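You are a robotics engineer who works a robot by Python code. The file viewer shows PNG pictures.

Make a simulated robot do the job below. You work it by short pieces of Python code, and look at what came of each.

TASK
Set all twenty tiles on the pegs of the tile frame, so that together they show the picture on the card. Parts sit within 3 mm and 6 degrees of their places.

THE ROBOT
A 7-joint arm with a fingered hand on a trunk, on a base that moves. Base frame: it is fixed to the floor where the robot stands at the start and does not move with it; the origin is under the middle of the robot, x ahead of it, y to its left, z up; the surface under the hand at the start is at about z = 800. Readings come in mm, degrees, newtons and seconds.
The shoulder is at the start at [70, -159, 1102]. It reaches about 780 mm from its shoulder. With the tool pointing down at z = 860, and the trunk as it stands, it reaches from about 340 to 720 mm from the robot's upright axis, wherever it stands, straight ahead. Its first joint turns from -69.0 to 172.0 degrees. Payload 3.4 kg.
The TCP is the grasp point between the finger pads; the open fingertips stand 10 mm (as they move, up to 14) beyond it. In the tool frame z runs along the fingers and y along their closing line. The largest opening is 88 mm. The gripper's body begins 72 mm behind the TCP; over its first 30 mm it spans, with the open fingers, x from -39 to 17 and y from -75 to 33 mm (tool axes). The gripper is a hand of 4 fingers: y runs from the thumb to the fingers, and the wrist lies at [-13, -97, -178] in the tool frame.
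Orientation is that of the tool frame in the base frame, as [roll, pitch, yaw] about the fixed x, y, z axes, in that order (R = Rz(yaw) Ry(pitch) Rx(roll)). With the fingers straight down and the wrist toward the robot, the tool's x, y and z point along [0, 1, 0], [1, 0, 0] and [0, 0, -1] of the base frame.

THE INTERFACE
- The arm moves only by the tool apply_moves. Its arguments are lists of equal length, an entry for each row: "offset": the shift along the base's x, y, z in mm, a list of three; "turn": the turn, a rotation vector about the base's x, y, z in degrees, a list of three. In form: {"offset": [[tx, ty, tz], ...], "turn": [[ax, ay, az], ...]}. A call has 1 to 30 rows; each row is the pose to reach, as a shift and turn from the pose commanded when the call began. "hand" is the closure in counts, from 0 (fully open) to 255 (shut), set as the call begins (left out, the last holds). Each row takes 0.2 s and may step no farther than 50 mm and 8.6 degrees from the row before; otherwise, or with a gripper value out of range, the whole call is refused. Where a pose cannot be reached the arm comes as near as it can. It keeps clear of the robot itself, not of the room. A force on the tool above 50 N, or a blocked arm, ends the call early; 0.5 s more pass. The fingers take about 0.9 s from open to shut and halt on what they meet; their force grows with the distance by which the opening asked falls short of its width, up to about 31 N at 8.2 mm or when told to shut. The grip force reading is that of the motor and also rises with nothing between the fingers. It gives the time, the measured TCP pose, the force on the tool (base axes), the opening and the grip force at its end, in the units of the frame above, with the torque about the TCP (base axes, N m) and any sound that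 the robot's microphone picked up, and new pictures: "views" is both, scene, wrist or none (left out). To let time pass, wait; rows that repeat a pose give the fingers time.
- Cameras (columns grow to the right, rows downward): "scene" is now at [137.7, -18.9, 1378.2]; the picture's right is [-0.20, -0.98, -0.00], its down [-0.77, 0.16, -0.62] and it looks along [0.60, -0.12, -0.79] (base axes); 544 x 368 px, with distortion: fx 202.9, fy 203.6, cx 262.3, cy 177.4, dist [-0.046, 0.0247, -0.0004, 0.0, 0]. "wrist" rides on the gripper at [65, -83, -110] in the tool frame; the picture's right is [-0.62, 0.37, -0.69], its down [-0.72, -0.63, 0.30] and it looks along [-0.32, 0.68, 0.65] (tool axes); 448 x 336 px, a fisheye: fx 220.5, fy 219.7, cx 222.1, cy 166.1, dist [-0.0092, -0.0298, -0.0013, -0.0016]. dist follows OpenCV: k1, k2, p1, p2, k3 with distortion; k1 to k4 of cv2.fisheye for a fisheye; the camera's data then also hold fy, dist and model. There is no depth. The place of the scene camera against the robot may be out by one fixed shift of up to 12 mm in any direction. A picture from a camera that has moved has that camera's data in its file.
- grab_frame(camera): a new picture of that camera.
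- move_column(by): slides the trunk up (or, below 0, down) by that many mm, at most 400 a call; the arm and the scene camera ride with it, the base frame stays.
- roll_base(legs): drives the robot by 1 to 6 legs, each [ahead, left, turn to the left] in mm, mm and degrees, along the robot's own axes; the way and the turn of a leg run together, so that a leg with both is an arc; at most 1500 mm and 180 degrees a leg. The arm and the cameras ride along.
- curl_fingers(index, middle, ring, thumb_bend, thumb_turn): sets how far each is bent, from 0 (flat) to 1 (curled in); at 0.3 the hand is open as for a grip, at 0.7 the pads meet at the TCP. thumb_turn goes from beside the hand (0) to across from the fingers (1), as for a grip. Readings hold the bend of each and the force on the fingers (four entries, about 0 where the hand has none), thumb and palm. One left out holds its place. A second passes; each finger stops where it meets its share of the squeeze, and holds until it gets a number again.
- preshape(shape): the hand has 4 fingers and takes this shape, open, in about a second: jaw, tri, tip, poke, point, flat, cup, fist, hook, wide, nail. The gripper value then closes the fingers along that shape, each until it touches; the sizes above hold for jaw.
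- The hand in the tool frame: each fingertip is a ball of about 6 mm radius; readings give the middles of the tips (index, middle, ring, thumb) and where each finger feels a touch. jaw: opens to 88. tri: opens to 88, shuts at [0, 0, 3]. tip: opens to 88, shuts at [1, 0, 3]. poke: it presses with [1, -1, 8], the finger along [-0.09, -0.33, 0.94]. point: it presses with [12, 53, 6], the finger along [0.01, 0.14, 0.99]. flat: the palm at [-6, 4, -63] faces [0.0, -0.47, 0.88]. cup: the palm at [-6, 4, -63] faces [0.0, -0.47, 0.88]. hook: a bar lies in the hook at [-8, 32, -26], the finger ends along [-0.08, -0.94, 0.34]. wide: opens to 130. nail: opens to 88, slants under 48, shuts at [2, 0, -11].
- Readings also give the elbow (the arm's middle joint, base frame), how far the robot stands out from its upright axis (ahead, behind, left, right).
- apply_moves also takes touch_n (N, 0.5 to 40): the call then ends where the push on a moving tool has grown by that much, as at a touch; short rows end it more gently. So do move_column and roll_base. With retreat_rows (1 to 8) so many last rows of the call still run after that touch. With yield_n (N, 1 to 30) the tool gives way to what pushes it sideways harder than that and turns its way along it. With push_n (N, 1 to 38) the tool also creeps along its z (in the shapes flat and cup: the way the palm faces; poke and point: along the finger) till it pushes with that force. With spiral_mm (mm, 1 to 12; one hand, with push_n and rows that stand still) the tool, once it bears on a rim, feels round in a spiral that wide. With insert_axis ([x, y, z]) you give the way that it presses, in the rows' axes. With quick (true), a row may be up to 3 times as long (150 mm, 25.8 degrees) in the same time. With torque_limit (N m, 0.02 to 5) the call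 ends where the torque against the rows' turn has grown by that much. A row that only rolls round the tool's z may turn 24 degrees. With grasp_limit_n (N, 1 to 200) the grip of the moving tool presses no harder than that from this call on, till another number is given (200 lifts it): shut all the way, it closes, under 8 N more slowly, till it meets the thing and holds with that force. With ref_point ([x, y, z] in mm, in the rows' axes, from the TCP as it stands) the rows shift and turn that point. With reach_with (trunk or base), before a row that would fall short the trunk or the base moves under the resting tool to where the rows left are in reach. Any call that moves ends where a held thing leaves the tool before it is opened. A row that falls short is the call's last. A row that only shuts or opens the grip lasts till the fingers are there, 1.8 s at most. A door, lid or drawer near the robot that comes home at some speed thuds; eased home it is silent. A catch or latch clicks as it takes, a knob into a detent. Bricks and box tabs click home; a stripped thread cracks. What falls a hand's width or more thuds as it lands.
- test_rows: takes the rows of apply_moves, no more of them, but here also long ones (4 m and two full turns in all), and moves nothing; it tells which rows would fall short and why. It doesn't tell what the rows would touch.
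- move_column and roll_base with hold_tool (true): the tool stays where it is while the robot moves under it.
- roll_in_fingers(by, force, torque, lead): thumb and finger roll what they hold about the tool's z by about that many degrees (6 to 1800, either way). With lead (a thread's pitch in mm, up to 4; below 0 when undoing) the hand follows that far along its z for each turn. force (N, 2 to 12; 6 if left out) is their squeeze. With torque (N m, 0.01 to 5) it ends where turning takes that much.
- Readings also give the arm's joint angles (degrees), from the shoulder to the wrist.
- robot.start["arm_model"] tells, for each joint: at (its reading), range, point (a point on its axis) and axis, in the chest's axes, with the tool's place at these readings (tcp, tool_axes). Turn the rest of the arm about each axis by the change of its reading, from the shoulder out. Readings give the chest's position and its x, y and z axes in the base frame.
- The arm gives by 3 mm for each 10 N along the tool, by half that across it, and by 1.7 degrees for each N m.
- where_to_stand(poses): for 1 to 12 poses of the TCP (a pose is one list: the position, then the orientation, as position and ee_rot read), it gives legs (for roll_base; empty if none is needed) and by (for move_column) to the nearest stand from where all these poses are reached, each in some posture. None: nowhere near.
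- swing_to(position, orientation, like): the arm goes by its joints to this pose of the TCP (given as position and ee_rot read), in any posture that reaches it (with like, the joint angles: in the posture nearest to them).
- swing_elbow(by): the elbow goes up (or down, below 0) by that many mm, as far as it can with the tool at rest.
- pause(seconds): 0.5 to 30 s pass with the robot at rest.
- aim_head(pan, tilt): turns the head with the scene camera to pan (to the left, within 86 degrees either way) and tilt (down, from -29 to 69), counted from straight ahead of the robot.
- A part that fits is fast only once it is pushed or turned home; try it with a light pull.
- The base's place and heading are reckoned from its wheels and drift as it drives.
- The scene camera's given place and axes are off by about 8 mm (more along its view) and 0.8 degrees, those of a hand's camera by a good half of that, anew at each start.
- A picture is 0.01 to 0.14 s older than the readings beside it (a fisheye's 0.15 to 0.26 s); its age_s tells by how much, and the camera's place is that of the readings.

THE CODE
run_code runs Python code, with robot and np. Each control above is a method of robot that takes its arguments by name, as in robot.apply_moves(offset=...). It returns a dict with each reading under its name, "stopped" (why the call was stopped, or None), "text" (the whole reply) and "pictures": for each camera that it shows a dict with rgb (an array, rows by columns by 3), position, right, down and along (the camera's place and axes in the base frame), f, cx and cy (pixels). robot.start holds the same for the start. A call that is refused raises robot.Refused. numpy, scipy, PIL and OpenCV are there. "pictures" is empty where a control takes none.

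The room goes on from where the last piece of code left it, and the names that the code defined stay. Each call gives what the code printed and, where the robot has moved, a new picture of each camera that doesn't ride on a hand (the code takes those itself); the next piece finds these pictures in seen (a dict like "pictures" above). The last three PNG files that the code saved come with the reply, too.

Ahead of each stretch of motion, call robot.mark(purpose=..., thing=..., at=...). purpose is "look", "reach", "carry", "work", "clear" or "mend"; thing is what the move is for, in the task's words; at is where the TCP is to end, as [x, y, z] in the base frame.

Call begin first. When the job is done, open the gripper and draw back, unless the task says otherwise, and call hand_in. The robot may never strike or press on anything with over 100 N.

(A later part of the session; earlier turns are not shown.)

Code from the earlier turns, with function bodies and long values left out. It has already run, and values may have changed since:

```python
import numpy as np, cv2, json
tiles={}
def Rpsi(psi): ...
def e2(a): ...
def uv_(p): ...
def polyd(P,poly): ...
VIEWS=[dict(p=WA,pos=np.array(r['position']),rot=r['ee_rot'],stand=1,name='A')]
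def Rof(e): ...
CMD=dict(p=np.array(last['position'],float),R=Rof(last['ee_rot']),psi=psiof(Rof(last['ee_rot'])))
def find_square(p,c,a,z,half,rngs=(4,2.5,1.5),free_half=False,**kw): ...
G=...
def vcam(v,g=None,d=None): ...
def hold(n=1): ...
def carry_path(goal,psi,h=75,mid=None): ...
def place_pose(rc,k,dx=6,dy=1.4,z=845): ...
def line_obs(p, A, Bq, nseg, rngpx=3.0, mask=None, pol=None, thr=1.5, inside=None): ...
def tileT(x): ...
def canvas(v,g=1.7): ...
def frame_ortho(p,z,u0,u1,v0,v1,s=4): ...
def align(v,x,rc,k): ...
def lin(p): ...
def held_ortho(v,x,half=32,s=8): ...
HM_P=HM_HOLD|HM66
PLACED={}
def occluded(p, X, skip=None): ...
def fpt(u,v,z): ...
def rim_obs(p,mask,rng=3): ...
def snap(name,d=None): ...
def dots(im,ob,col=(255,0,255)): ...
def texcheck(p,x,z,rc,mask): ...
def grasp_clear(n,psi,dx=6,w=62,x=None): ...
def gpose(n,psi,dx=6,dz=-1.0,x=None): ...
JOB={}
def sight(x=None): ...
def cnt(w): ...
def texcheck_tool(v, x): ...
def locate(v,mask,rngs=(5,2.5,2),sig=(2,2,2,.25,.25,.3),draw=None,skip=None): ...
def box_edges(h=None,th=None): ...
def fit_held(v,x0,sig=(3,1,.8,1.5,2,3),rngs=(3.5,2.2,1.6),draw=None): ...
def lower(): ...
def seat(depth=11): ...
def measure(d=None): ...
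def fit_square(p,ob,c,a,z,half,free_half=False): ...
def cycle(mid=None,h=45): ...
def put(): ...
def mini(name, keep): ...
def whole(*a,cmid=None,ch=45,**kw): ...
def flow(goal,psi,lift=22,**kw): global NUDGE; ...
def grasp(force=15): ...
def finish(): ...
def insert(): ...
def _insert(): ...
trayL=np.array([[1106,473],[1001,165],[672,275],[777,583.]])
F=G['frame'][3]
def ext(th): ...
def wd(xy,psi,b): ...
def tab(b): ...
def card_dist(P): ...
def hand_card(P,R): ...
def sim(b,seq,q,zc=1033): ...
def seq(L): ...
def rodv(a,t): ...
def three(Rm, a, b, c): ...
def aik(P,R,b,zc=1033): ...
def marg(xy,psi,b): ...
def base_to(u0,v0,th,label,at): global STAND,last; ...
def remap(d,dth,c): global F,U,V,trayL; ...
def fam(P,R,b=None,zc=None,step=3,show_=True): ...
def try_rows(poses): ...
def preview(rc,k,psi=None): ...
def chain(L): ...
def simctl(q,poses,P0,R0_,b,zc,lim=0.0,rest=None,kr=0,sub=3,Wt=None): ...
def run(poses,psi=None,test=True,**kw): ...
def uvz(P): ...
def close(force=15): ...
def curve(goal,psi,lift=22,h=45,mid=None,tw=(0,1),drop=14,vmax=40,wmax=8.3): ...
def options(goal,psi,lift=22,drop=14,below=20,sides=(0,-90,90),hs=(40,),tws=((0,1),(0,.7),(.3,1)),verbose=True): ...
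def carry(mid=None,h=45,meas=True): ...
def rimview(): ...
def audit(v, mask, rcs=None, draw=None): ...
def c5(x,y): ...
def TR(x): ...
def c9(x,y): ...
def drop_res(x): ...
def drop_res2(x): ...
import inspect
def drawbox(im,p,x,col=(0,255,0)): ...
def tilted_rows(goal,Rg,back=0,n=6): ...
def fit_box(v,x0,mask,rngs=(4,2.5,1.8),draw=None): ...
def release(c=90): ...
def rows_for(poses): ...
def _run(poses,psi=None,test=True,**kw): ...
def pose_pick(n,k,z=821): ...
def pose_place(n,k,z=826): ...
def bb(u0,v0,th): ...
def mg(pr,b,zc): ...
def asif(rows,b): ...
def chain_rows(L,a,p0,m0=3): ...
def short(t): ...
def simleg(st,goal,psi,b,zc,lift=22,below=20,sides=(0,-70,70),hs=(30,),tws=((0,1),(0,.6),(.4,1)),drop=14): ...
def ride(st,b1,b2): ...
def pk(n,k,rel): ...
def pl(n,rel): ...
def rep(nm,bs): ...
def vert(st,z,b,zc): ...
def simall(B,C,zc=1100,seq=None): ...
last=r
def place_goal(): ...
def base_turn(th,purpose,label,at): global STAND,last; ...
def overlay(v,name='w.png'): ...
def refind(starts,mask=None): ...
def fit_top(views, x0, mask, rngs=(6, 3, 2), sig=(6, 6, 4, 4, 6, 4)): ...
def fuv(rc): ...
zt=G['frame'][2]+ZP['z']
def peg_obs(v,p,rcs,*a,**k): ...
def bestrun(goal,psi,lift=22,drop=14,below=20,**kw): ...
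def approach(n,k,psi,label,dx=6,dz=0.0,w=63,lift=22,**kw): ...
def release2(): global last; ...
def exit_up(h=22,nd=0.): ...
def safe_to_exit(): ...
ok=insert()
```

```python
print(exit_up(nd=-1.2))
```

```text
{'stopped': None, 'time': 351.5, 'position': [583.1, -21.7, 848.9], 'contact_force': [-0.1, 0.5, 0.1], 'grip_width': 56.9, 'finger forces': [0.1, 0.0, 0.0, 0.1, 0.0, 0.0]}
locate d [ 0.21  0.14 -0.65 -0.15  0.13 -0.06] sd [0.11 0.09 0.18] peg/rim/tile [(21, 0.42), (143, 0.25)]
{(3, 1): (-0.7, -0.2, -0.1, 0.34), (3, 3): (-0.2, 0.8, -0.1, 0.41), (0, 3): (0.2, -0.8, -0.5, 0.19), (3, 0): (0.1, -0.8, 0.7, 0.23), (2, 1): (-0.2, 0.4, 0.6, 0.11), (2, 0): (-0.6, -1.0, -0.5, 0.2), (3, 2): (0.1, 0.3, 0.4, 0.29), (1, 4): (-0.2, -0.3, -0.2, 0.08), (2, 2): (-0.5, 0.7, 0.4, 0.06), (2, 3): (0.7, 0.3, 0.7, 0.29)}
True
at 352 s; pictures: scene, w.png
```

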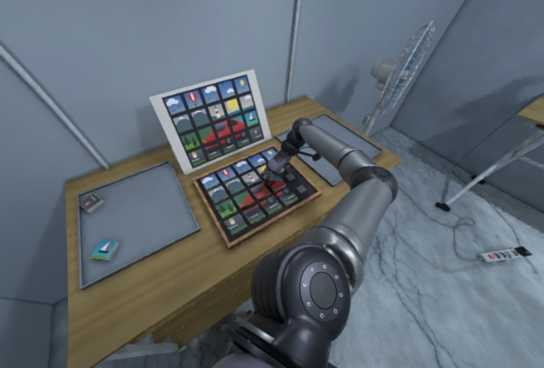

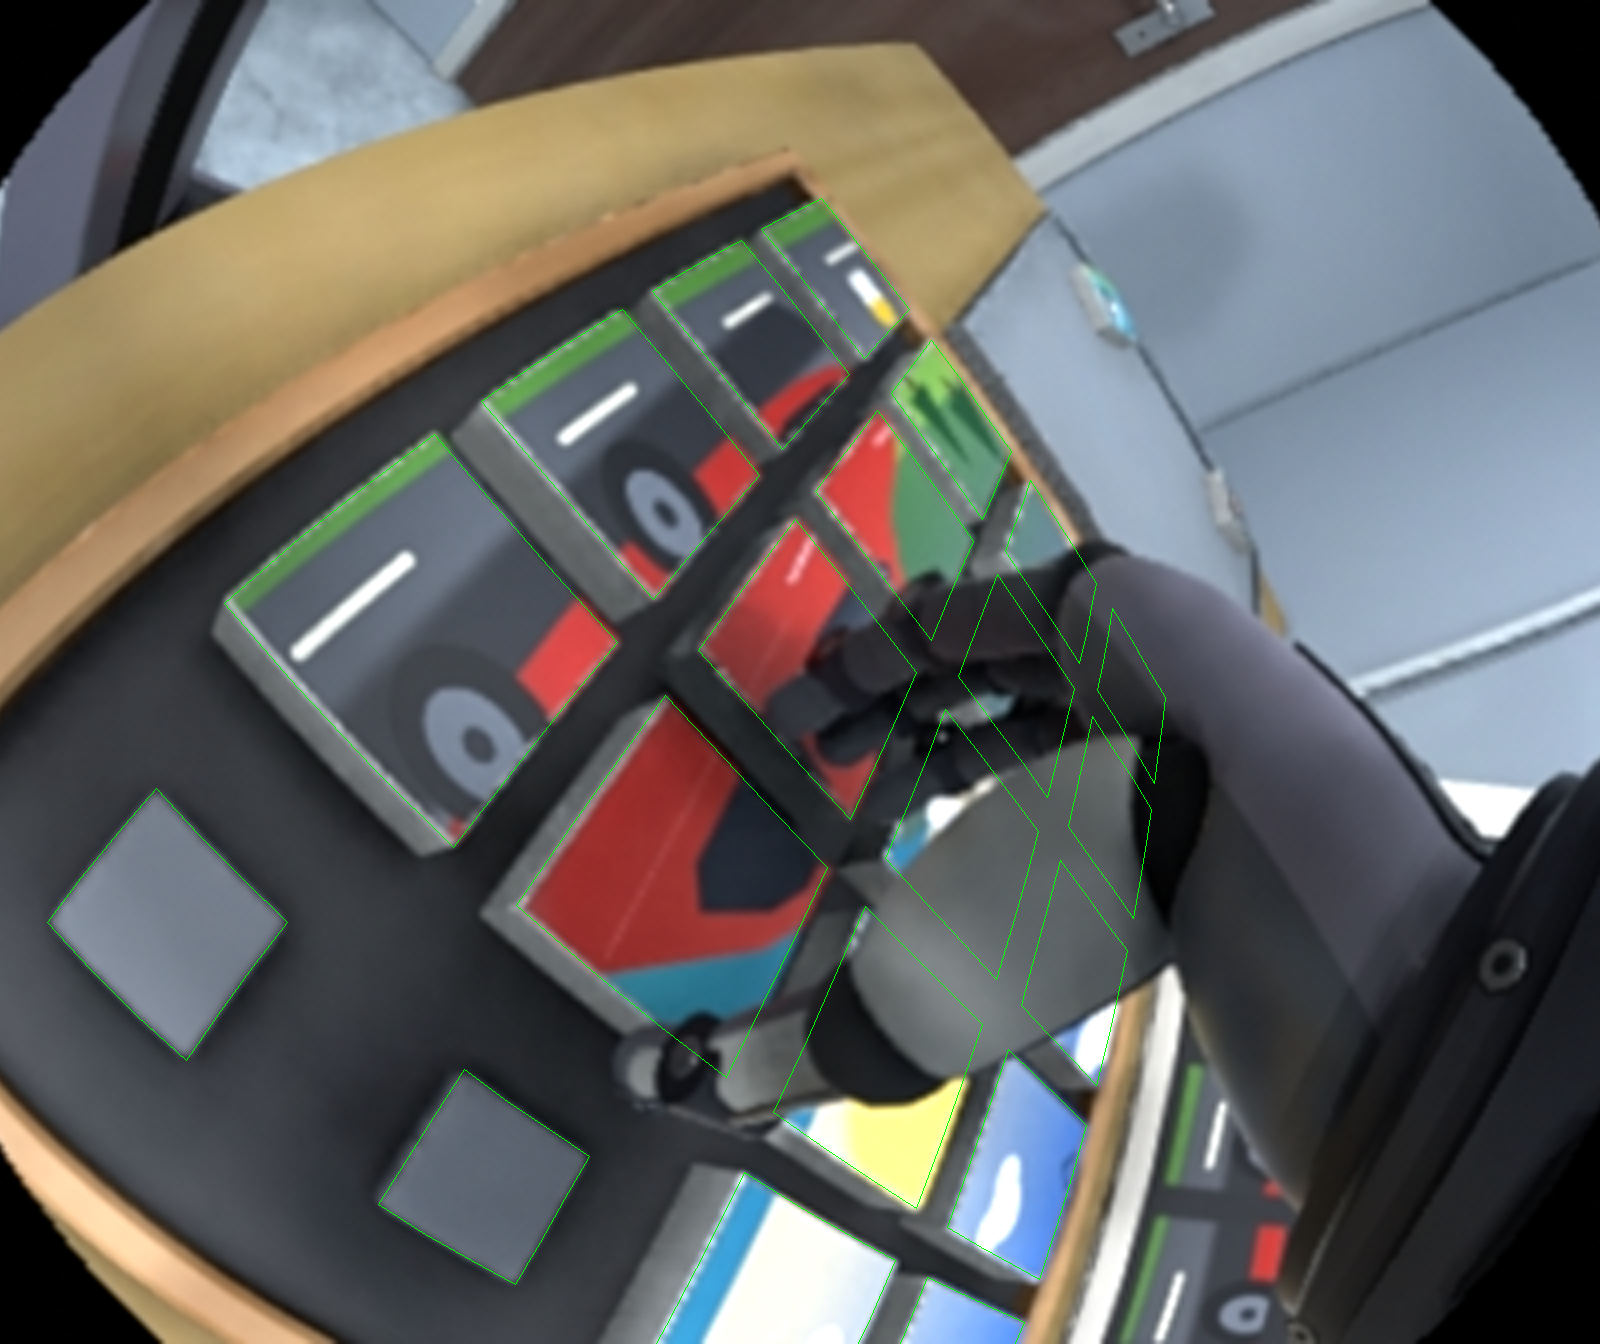

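```python
ok=approach('boat',1,F+58,'boat tile',dx=6,dz=.4,w=63,lift=0,hand=cnt(64));print(ok)
if 'x' in JOB:
    print(grasp_clear('boat',gpose('boat',CMD['psi'],x=JOB['x'])[1],6,63,JOB['x']))
    p=vcam(JOB['vh']);x=tiles['cone']['fine'];o=find_square(p,x[:2],x[2],G['tz'],G['th'],mask=HM_P,rngs=(5,3,2,1.5),nseg=6)
    if o is not None: print('cone',x.round(1),o[0][:3].round(1),o[1].round(2),np.bincount([k[0] for k in o[2]],minlength=4))
```

```text
clearance ((133.1, 'cone'), array([16.2, 23.6, 31. , 42.7]))
preview: lowest elbow [ 281.  118. 1082.] end [  98.   33.   59.   85. -104.  -31.   37.] [ 502.  396. 1154.] card hand/elbow 189 350
{'stopped': None, 'time': 356.4, 'position': [828.8, 504.1, 854.2], 'contact_force': [-1.2, -0.1, -0.7], 'elbow': [603.8, 222.7, 1161.2], 'joint angles': [100.6, 32.1, 56.3, 85.6, -101.3, -30.4, 36.9]}
boat was [831.8 501.9 -50.5] now [832.4 500.4 -55.4] rms 0.3 [1 6 6 3] card match [(((2, 4), 0), 0.886), (((0, 4), 0), 0.74)]
True
((130.8, 'cone'), array([18.5, 26.9, 35.3, 41.4]))
at 356 s; pictures: scene, w.png
```

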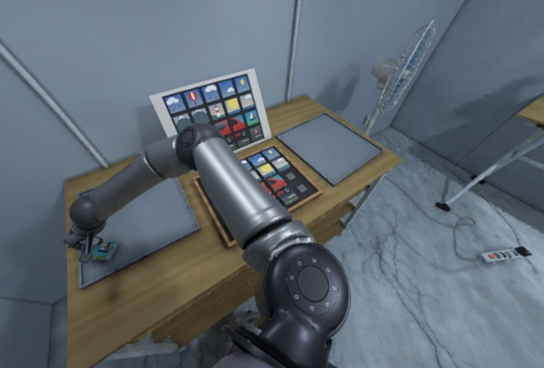

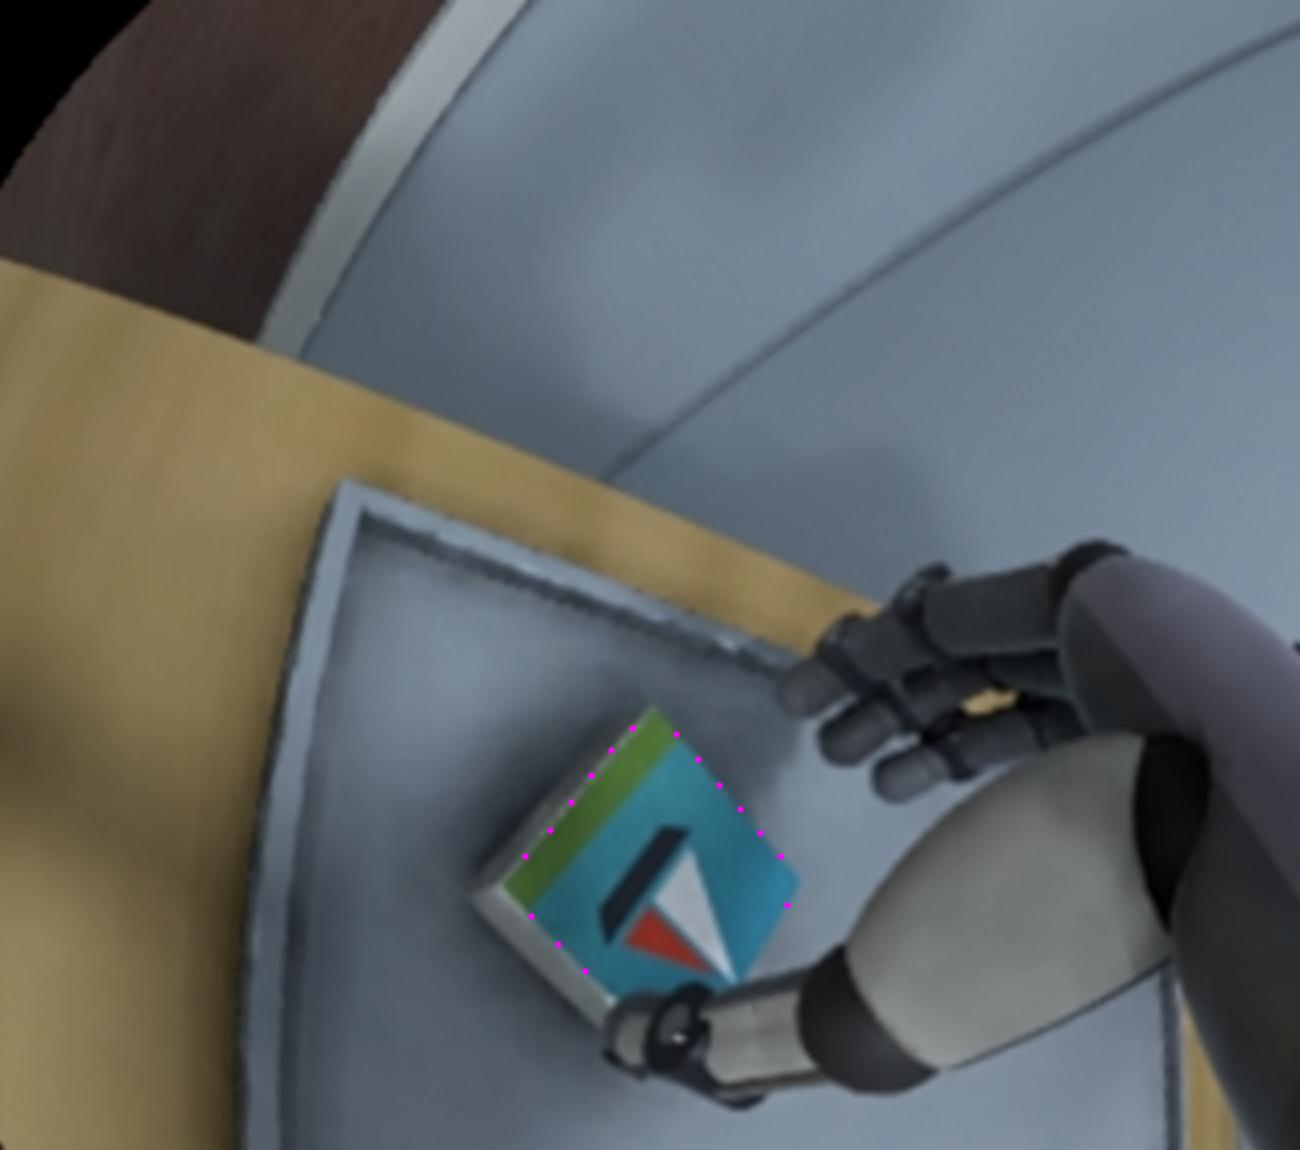

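```python
ok=grasp();print(ok)
if ok: ok=carry();print(ok)
```

```text
before closing: card match [(((2, 4), 0), 0.904), (((3, 4), 0), 0.742)] 0.9
open fit [-7.  -1.1 -0.3] 0.2
grip 48.6 [8.1, 3.4, 2.3, 0.0, 14.0, 0.1] [[4.9, 25.5, 3.4], [-9.0, 25.1, 3.0], [-23.4, 25.0, 1.3], [0.6, -28.5, 3.2]] [-0.1, 0.2, 0.3]
held [-7.35 -2.68 -0.14 -0.18 -0.1   1.2 ] {'top+x': (7, -0.05), 'top-y': (2, -0.05), 'top+y': (7, 0.05), 'bot+x': (6, 0.06), 'bot-y': (2, -0.18), 'vert+y': (1, 0.59)} 0.15
True
preview: lowest elbow [ 288.  119. 1083.] end [ 117.  108.   54.   55.  -57.  -93. -115.] [ 313.  125. 1087.] card hand/elbow 188 347
{'stopped': None, 'time': 365.3, 'position': [557.7, -85.7, 843.6], 'contact_force': [-0.6, 0.2, -0.6], 'grip_width': 47.2, 'finger forces': [8.3, 3.7, 2.0, 0.1, 14.0, 0.0], 'elbow': [341.0, 23.8, 1088.9], 'joint angles': [117.0, 108.3, 54.5, 55.6, -57.9, -92.1, -115.1]}
locate d [-0.31  0.49 -1.84  0.2  -0.14  0.03] sd [0.17 0.2  0.31] peg/rim/tile [(9, 0.75), (15, 0.18), (149, 0.28)]
held [-7.8  -2.68 -0.4  -0.44  0.21  1.06] {'top+x': (7, -0.09), 'top-y': (2, 0.22), 'top+y': (7, 0.06), 'bot+x': (6, 0.09), 'bot-y': (2, -0.1), 'vert+y': (1, 0.01)} 0.15
tile bottom off peg (tool x,y): [2.79 0.32] above peg 10.56 dpsi -0.24 tilt [-0.1 -0. ]
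True
at 365 s; pictures: scene, g.png, w.png
```

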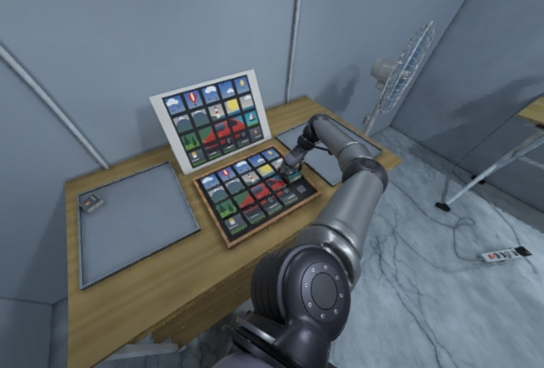

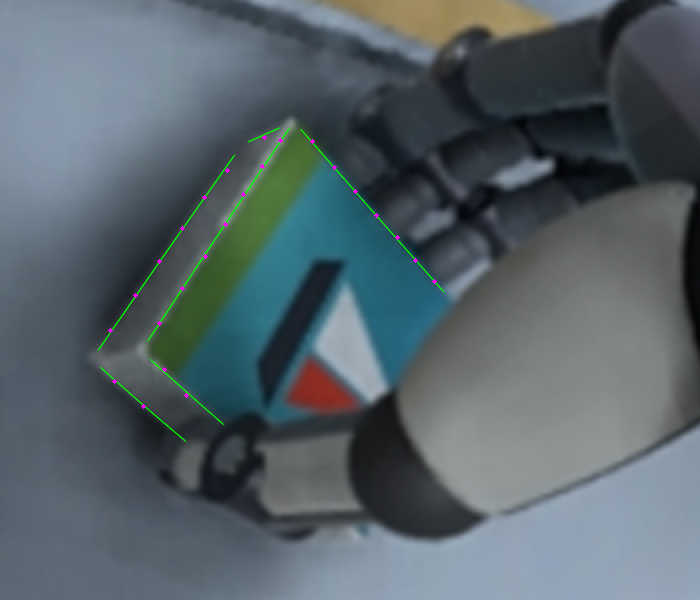

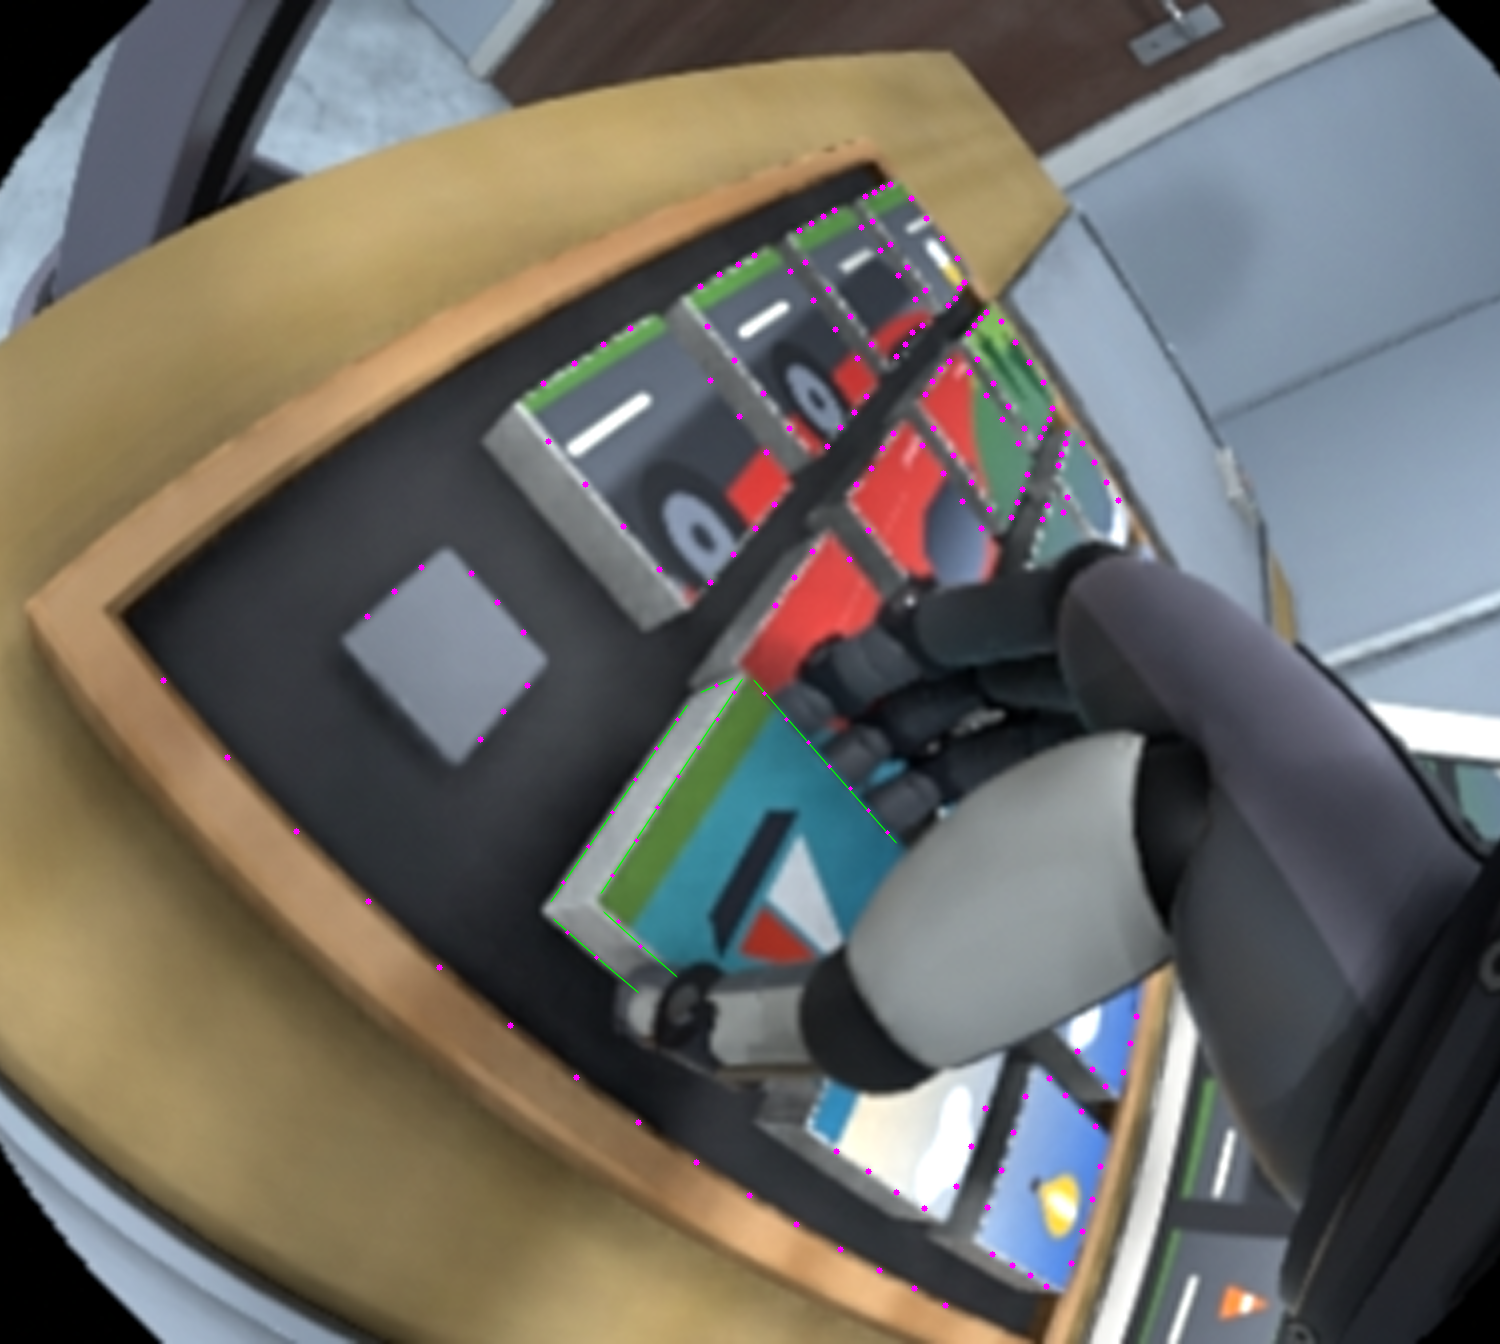

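```python
def release2(mt=10,mf=9):
    global last
    robot.mark(purpose='clear',thing=JOB['label'],at=(CMD['p']+[0,0,22]).tolist())
    r_,c_=JOB['rc'];k=JOB['k']%4;dr,dc=[(-1,0),(0,-1),(1,0),(0,1)][k]
    nf=(r_+dr,c_+dc) in PLACED;nt=(r_-dr,c_-dc) in PLACED
    T=np.array(last['fingertips'])[:,1];y=((T[:3].mean()+T[3])/2+JOB['h'][1])/2
    bf=.455+(32.5-(y+26.8+(6.0 if nf else mf)))/125;bt=.449+(34.8-(-y+26.8+(5.6 if nt else mt)))/125
    r=robot.curl_fingers(index=round(bf,3),middle=round(bf+.012*nf,3),ring=round(bf,3),thumb_bend=round(bt,3));last=r
    print('release: neighbour fingers/thumb',nf,nt,'y',round(y,1),'bends',round(bf,3),round(bt,3),r['bend'],r['finger forces'],r['contact_force'],r['fingertips'],r.get('touch'))
    PLACED[JOB['rc']]=JOB['n']
ok=insert();print(ok)
if ok: release2(mt=8.3)
```

```text
seat stopped in row 10 [-1.6, 2.5, -0.9] [561.5, -86.6, 828.7] aim [562.7 -86.5 835.1] None
locate d [ 0.25  0.86 -1.49  0.08 -0.07  0.  ] sd [0.17 0.21 0.27] peg/rim/tile [(9, 0.88), (15, 0.18), (158, 0.26)]
held [-7.7  -2.7  -0.46 -0.55  1.93  0.85] {'top+x': (7, -0.11), 'top-y': (2, -0.12), 'top+y': (7, 0.0), 'bot+x': (6, 0.11), 'bot-y': (2, 0.05), 'vert+y': (1, 0.01)} 0.17
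tile bottom off peg (tool x,y): [-0.54  0.33] above peg -4.1 dpsi 0.15 tilt [-0.3  1.9]
True
release: neighbour fingers/thumb True False y -2.4 bends 0.472 0.427 [0.47, 0.49, 0.47, 0.42, 1.0] [0.0, 0.9, 0.0, 0.0, 0.0, 0.0] [-0.5, 0.9, -0.3] [[4.8, 31.2, 2.2], [-9.2, 29.0, 3.5], [-23.8, 30.9, 0.0], [-1.9, -38.6, 2.1]] [None, [-8.9, 25.6, 2.9], None, None]
at 369 s; pictures: scene, w.png
```

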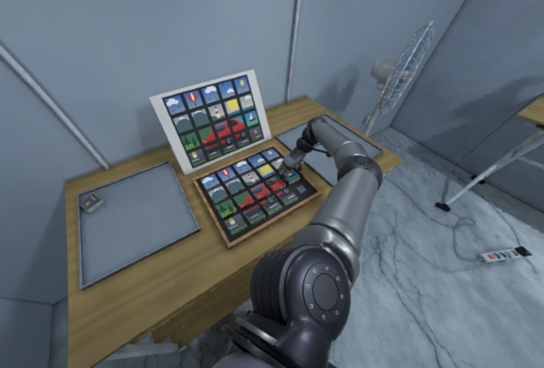

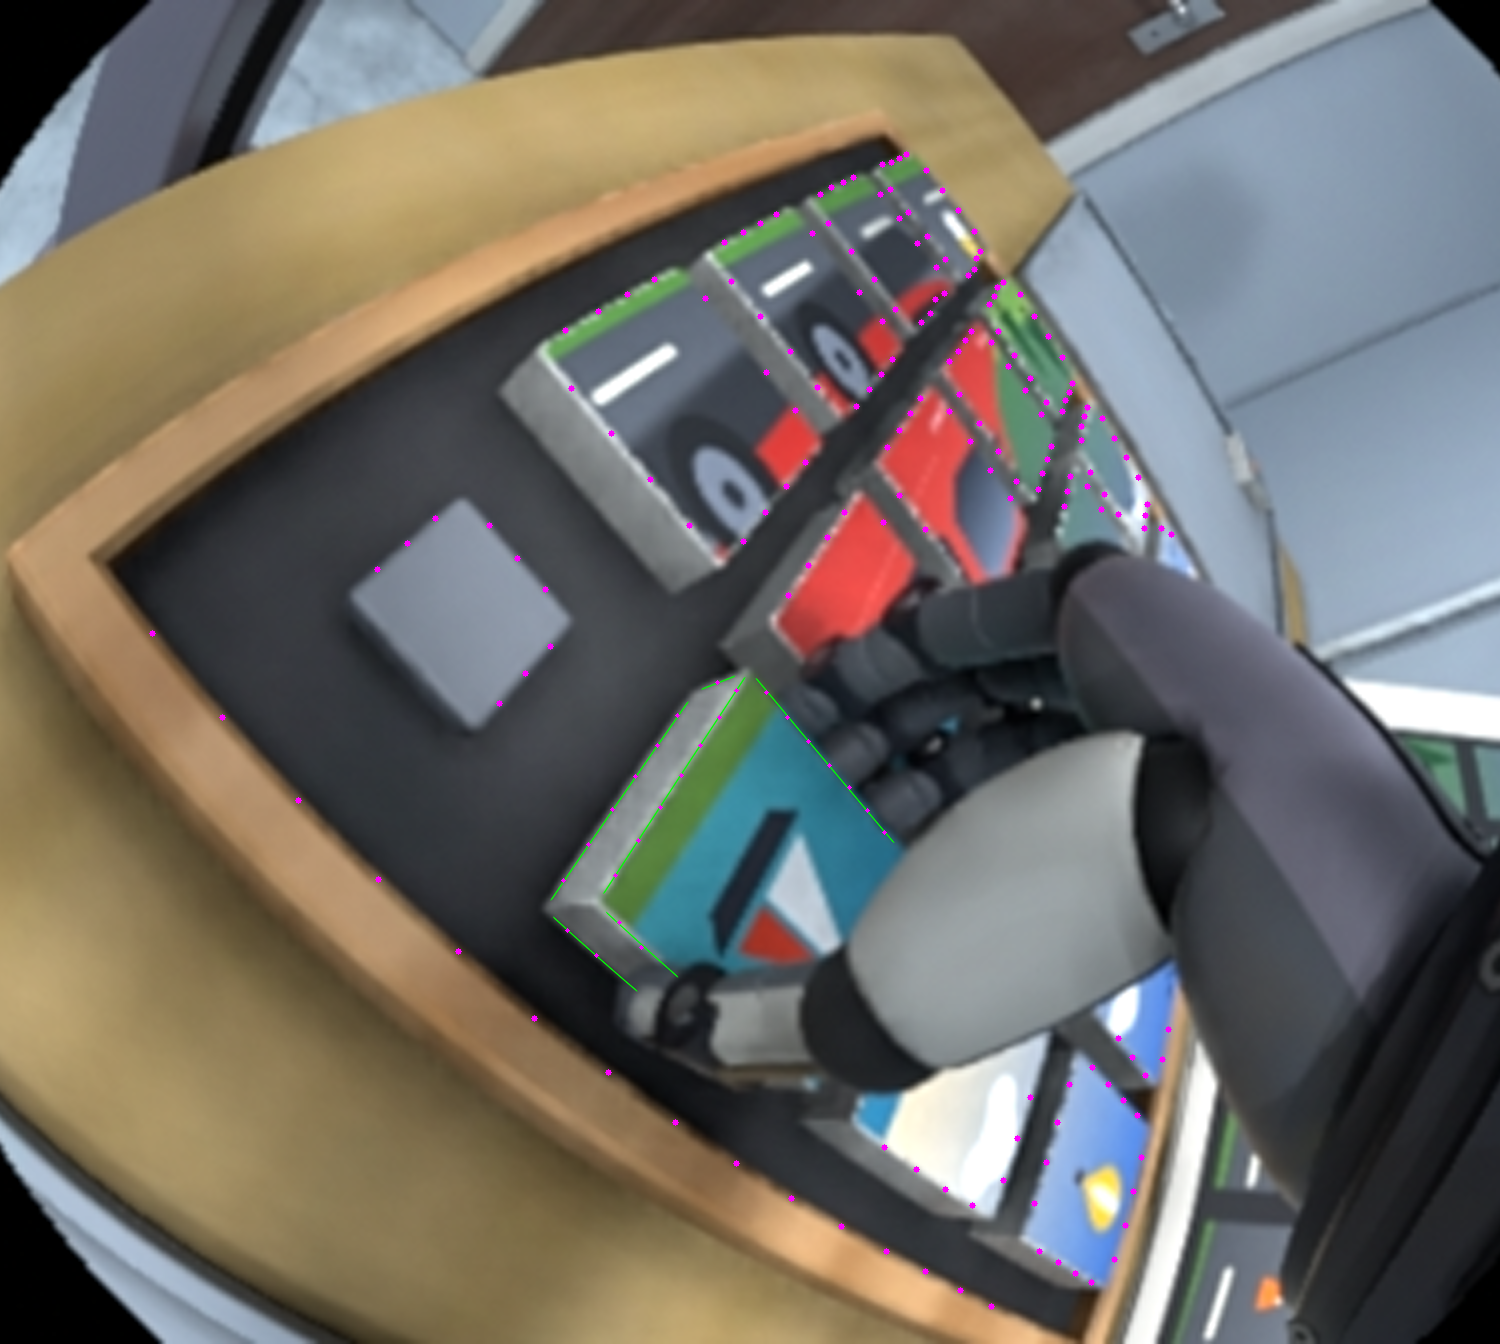

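```python
print(exit_up(nd=.8))
v=VIEWS[-1];x,n_,e_,_=fit_top([(v,G['frame'],HM_P)],np.r_[fuv((2,4)),zt,0,0,0],None,rngs=(3,2));print((x-np.r_[fuv((2,4)),zt,0,0,0]).round(1),n_,e_)
```

```text
{'stopped': None, 'time': 370.5, 'position': [561.0, -83.9, 851.9], 'contact_force': [0.2, 1.0, -0.6], 'grip_width': 54.5, 'finger forces': [0.1, 0.1, 0.0, 0.0, 0.1, 0.0]}
locate d [-0.15 -0.3  -2.19  0.15 -0.21  0.01] sd [0.17 0.2  0.32] peg/rim/tile [(9, 0.83), (16, 0.19), (161, 0.23)]
{(3, 1): (-0.8, 0.4, -0.8, 0.35), (0, 4): (0.2, -0.2, -0.3, 0.23), (3, 3): (-0.1, 1.0, 0.2, 0.18), (3, 0): (0.3, -0.9, 1.6, 0.23), (2, 1): (0.2, 0.4, -0.9, 0.18), (2, 0): (0.0, -0.6, 0.4, 0.12), (3, 2): (0.1, 0.7, 0.7, 0.22), (1, 0): (-0.9, -0.5, 1.8, 0.08), (2, 2): (-0.3, 0.8, 0.4, 0.13), (2, 3): (0.3, 0.9, 0.3, 0.09), (2, 4): (0.6, -0.1, -0.1, 0.09)}
True
[ 0.9  0.4 -1.1  0.2  0.7  0.8] [21] 0.07204969743453934
at 370 s; pictures: scene, w.png
```

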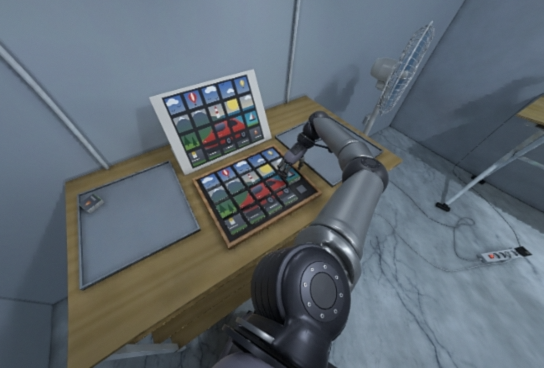

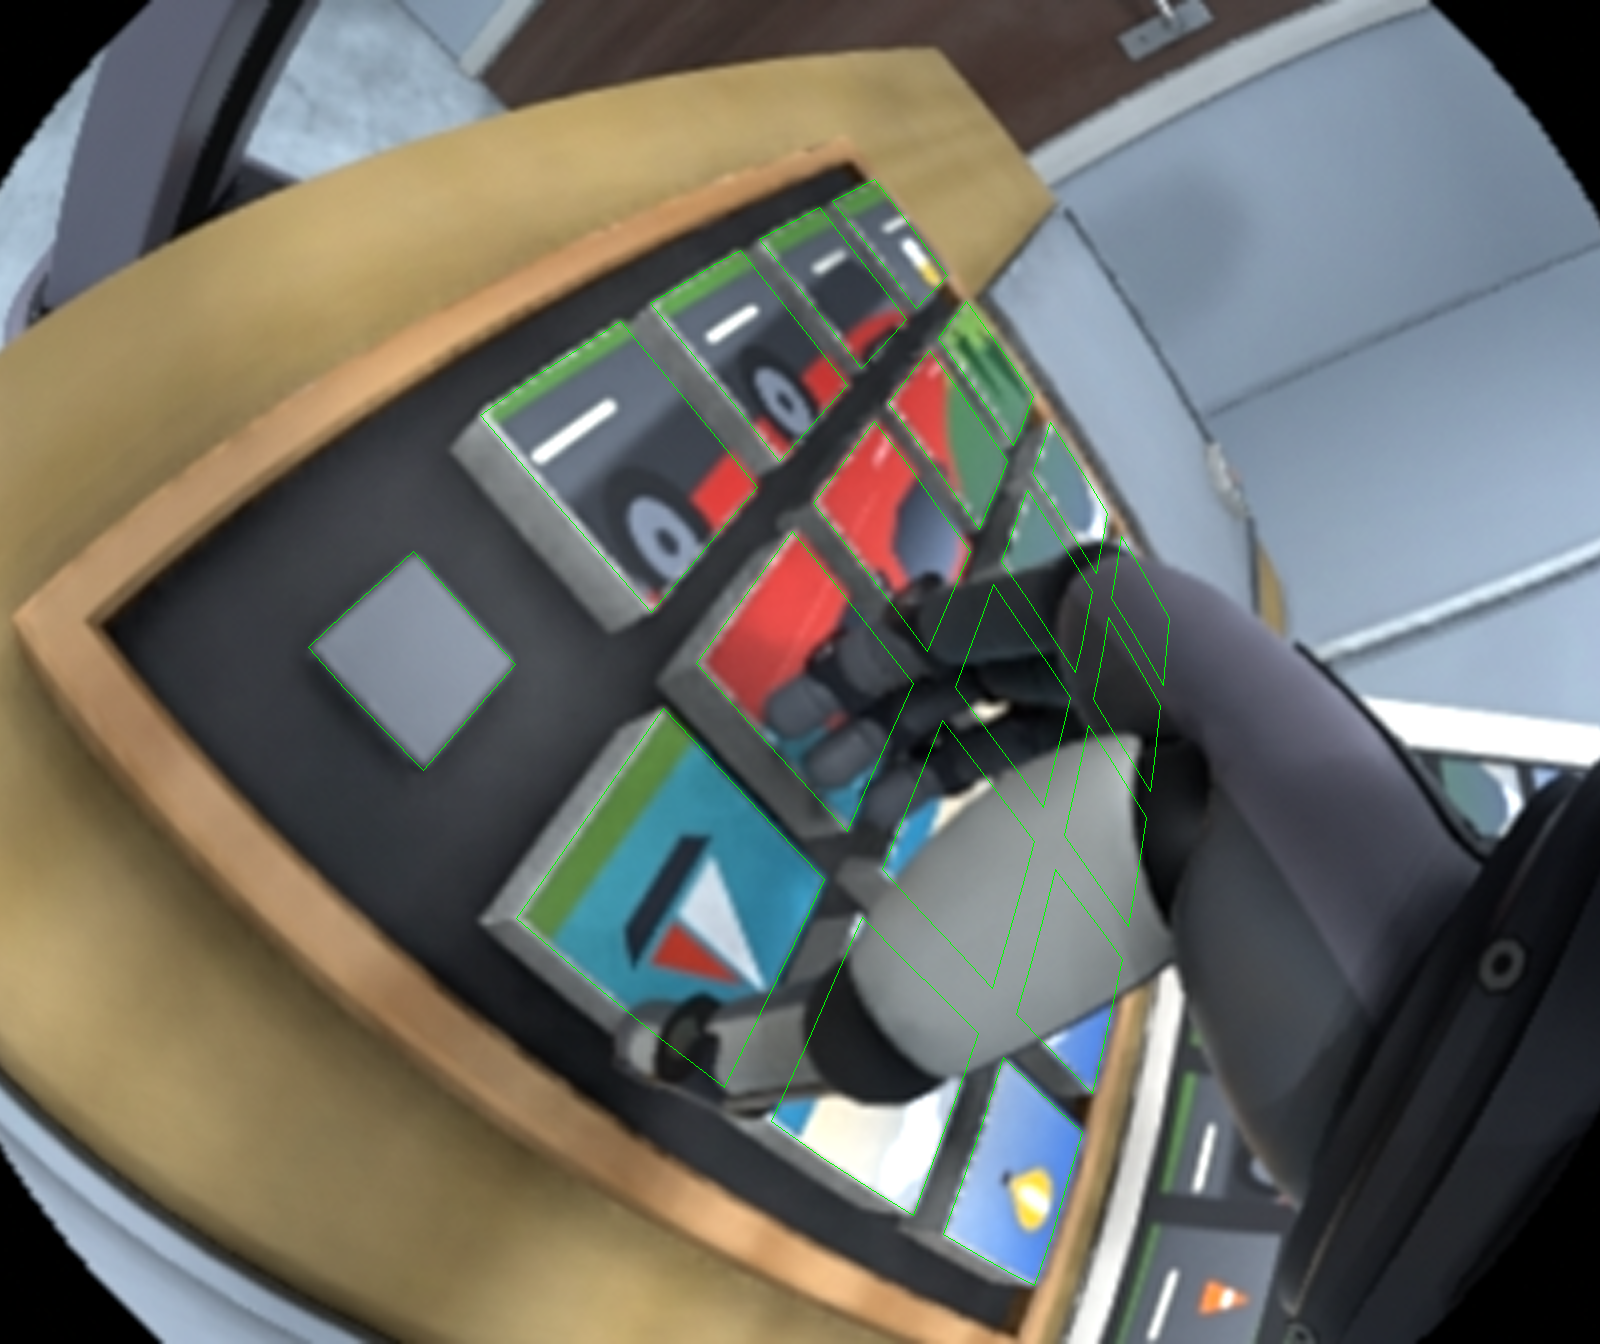

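```python
c=np.array(last['robot x, y, heading']);zc=last['chest position'][2];print(c[2]-F,zc,uv_(tiles['cone']['fine'])-uv_(c))
for thB in(62,66,70):
    B=np.r_[c[:2],F+thB];st=ride((np.array(last['joint angles']),CMD['p'],CMD['psi']),c,B)
    sw=[ride((0,CMD['p'],CMD['psi']),c,np.r_[c[:2],h_]) for h_ in np.linspace(c[2],B[2],8)];print(thB,'sweep card',min(round(hand_card(s_[1],Rpsi(s_[2]))) for s_ in sw),uvz(st[1]).round(0),round(st[2]-F))
    g,ps=pk('cone',-1,26);st,bs=simleg(st,g,ps,B,zc,lift=0,below=33);rep('pick cone',bs)
    for thC in(32,42,50,thB):
        C=np.r_[c[:2],F+thC];g,ps=pl('cone',-90);t=ride((0,g+[0,0,22],ps),C,B);s2,bs=simleg(st,t[1],t[2],B,zc,below=42,drop=0);rep('  place at %d'%thC,bs)
```

```text
29.501002560207468 1133.0 [756.43717582 266.92335266]
62 sweep card 75 [696. 409. 851.] 123
  pick cone        margin  23 elbow 1090 card  77 [  85   48   49   30  -63  -30   18 1099] (0, 30, (0, 1))
    place at 32    margin   0 elbow 1105 card  66 [ 165   52  -63  114 -112  -36  155 1279] (0, 30, (0, 1))
    place at 42    margin   0 elbow 1105 card  61 [ 169   52  -80  113 -116  -26  161 1279] (0, 30, (0, 1))
    place at 50    margin   0 elbow 1105 card  63 [ 170   55  -94  111 -121  -18  170 1271] (0, 30, (0, 1))
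    place at 62    margin   0 elbow 1105 card  39 [ 144   66  -98  105  -56   12  122 1207] (70, 30, (0, 0.6))
66 sweep card 67 [700. 452. 851.] 127
  pick cone        margin  23 elbow 1090 card  75 [  87   56   49   36  -67  -29   21 1107] (0, 30, (0, 1))
    place at 32    margin   4 elbow 1002 card  39 [ 125  141   56  114 -155 -100   99 1003] (70, 30, (0, 0.6))
    place at 42    margin   0 elbow 1112 card  72 [ 169   52  -81  113 -116  -27  161 1279] (0, 30, (0, 0.6))
    place at 50    margin   0 elbow 1112 card  72 [ 170   55  -94  111 -121  -18  169 1271] (0, 30, (0, 0.6))
    place at 66    margin   0 elbow 1112 card  82 [ 156   69 -111  102  -60   12  124 1206] (0, 30, (0, 0.6))
70 sweep card 62 [701. 495. 851.] 131
  pick cone        margin  23 elbow 1090 card  69 [  88   63   50   39  -71  -29   23 1111] (0, 30, (0, 1))
    place at 32    margin   7 elbow 1015 card  49 [ 122  139   56  114 -152  -98  102 1016] (70, 30, (0.4, 1))
    place at 42    margin   0 elbow 1005 card  65 [ 116  147   65  113 -152  -95   98 1026] (0, 30, (0, 1))
    place at 50    margin   0 elbow 1006 card  61 [ 100  147   67  112 -143  -85  106 1084] (0, 30, (0, 1))
    place at 70    margin   0 elbow 1023 card  80 [  30  126   38  100 -115  -12  158 1254] (0, 30, (0.4, 1))
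at 370 s; pictures: none, as the robot has not moved
```

```python
g,ps=pk('cone',-1,26)
r=base_turn(67,'reach','cone tile',np.r_[g[:2],822])
JOB['rc']=None
v=snap('B1');overlay(v)
```

```text
{'stopped': None, 'time': 372.5, 'position': [814.1, 218.9, 851.3], 'ee_rot': [-179.4, 0.0, -160.1], 'robot x, y, heading': [236.4, 440.1, 48.6], 'grip_width': 54.5, 'finger forces': [0.1, 0.1, 0.1, 0.2, 0.0, 0.0], 'chest position': [236.2, 441.0, 1133.2], 'joint angles': [116.1, 108.0, 56.5, 55.6, -58.0, -92.8, -114.0]}
at 372 s; pictures: scene, w.png
```

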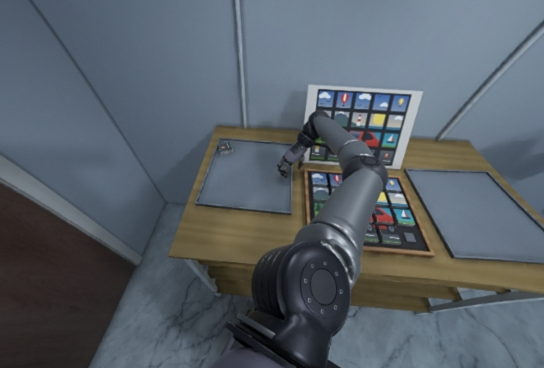

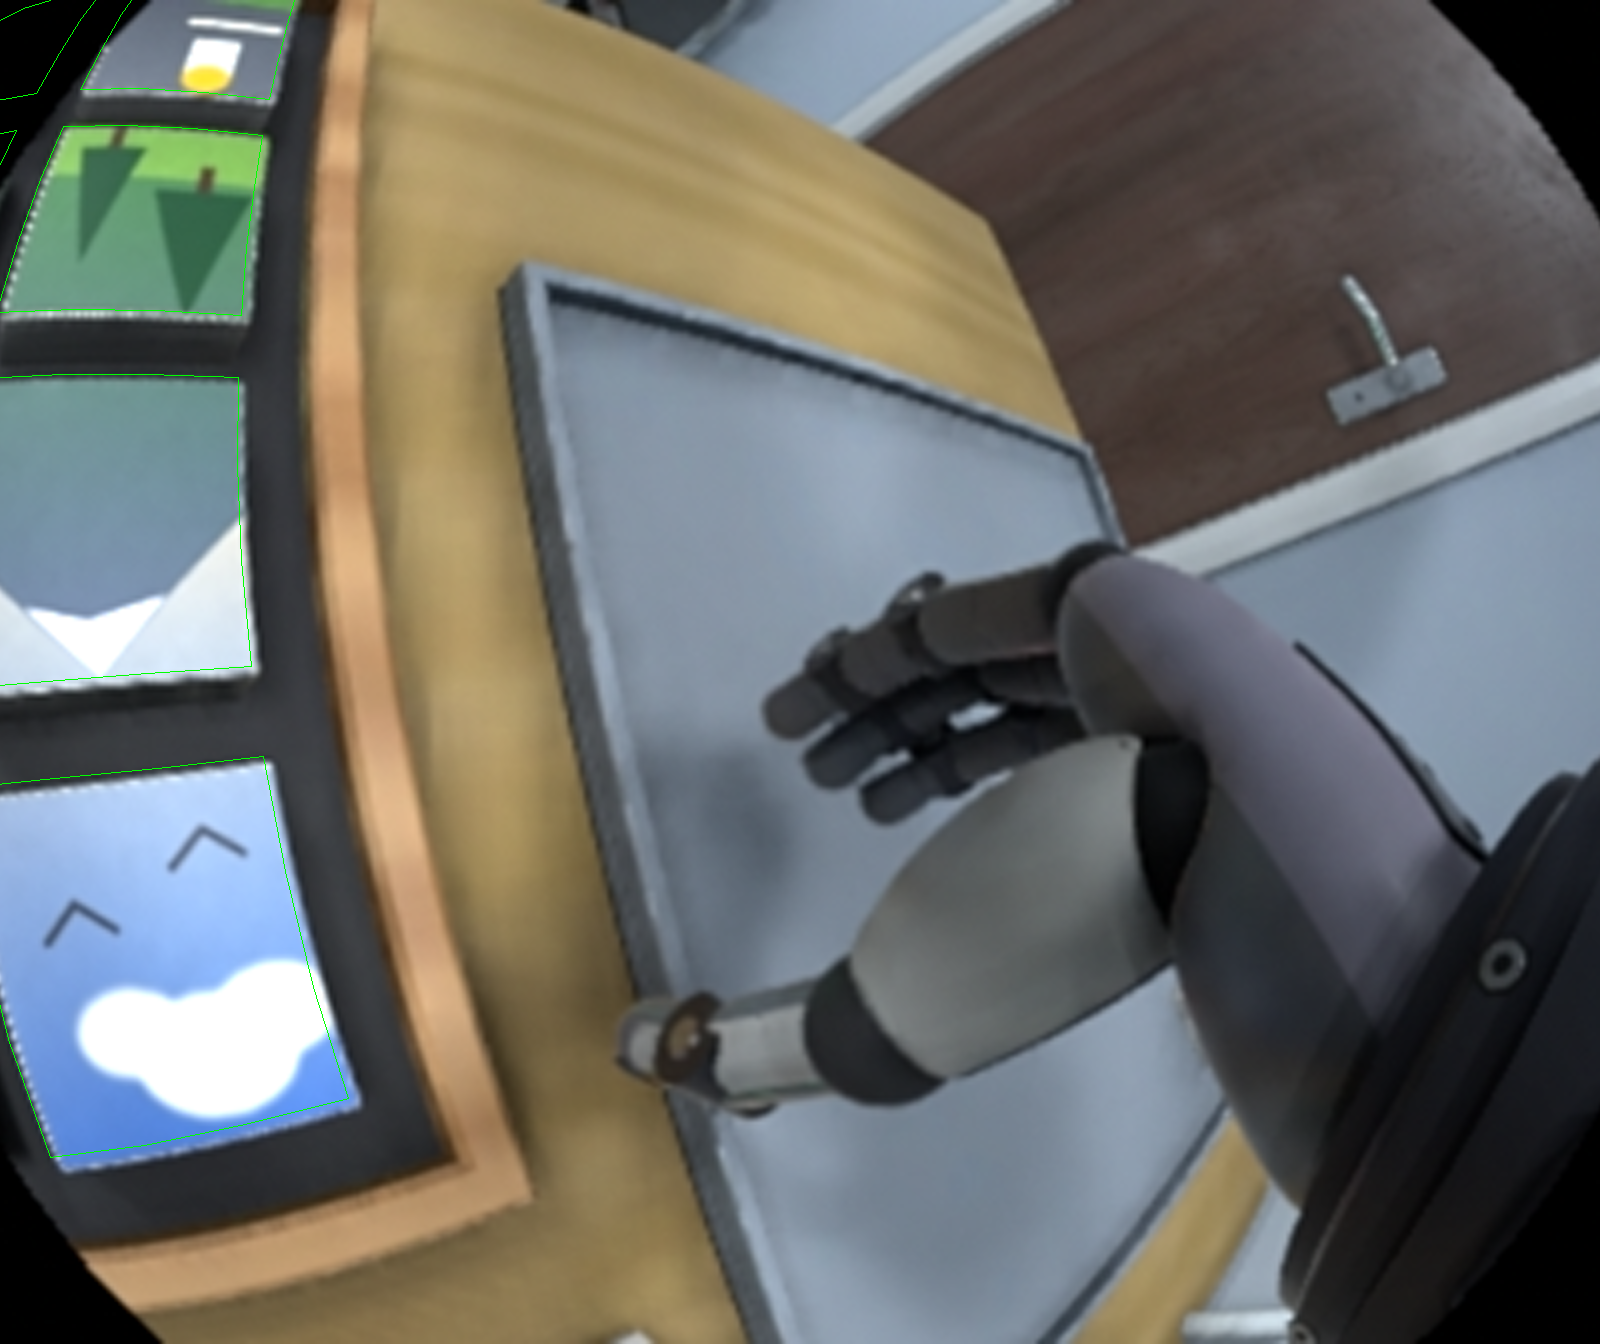

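```python
d,sd=locate(v,HM_P,sig=(4,4,1.5,.25,.25,1));remap(-d[:2],-d[5],v['tp'][0][:2]+d[:2]);print(G['frame'].round(2))
ok=approach('cone',-1,F+26,'cone tile',dx=6,dz=.8,w=63,lift=0,hand=cnt(64));print(ok)
if 'x' in JOB: rimview()
```

```text
locate d [-2.17 -0.54 -0.92  0.06  0.06  0.02] sd [0.51 0.63 0.58] peg/rim/tile [(49, 0.28)]
[643.    29.12 816.49 -18.12]
Traceback (most recent call last):
  File "code141", line 2, in <module>
    ok=approach('cone',-1,F+26,'cone tile',dx=6,dz=.8,w=63,lift=0,hand=cnt(64));print(ok)
  File "code122", line 10, in approach
    print('clearance',grasp_clear(n,psi,dx,w))
                      ~~~~~~~~~~~^^^^^^^^^^^^
  File "code32", line 34, in grasp_clear
    d=min([(round(float(sqdist(P,tiles[m]['fine'][:2],tiles[m]['fine'][2],27).min()-6),1),m) for m in NR+NL if m!=n and m not in PLACED.values()])
ValueError: min() iterable argument is empty
at 372 s; pictures: none, as the robot has not moved
```

```python
def grasp_clear(n,psi,dx=6,w=62,x=None):
    t=tiles[n]['fine'] if x is None else x;y=e2(psi);xx=e2(psi+90);r_=w/2+6
    P=np.array([t[:2]+y*r_+xx*(s+dx) for s in(5,-9,-23)]+[t[:2]-y*r_+xx*dx]);return (polyd(P,trayL)-6).round(1)
ok=approach('cone',-1,F+26,'cone tile',dx=6,dz=.8,w=63,lift=0,hand=cnt(64));print(ok)
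if 'x' in JOB: rimview()
```

```text
clearance [ 3.  15.4 17.3 41.5]
preview: lowest elbow [ 482.  333. 1091.] end [ 94.  60.  49.  40. -73. -33.  24.] [ 530.  548. 1127.] card hand/elbow 76 316
{'stopped': None, 'time': 376.7, 'position': [1040.2, 463.7, 856.0], 'contact_force': [0.3, 0.3, 0.2], 'elbow': [681.2, 360.0, 1124.3], 'joint angles': [94.9, 59.0, 46.8, 39.3, -70.5, -33.8, 22.1]}
cone was [1040.   458.8   98.6] now [1038.   456.4   98. ] rms 1.27 [6 3 1 6] card match [(((3, 4), 2), 0.793), (((1, 3), 2), 0.768)]
False
[ 6.1 18.6 18.4 44.1]
at 377 s; pictures: scene, w.png, a.png
```

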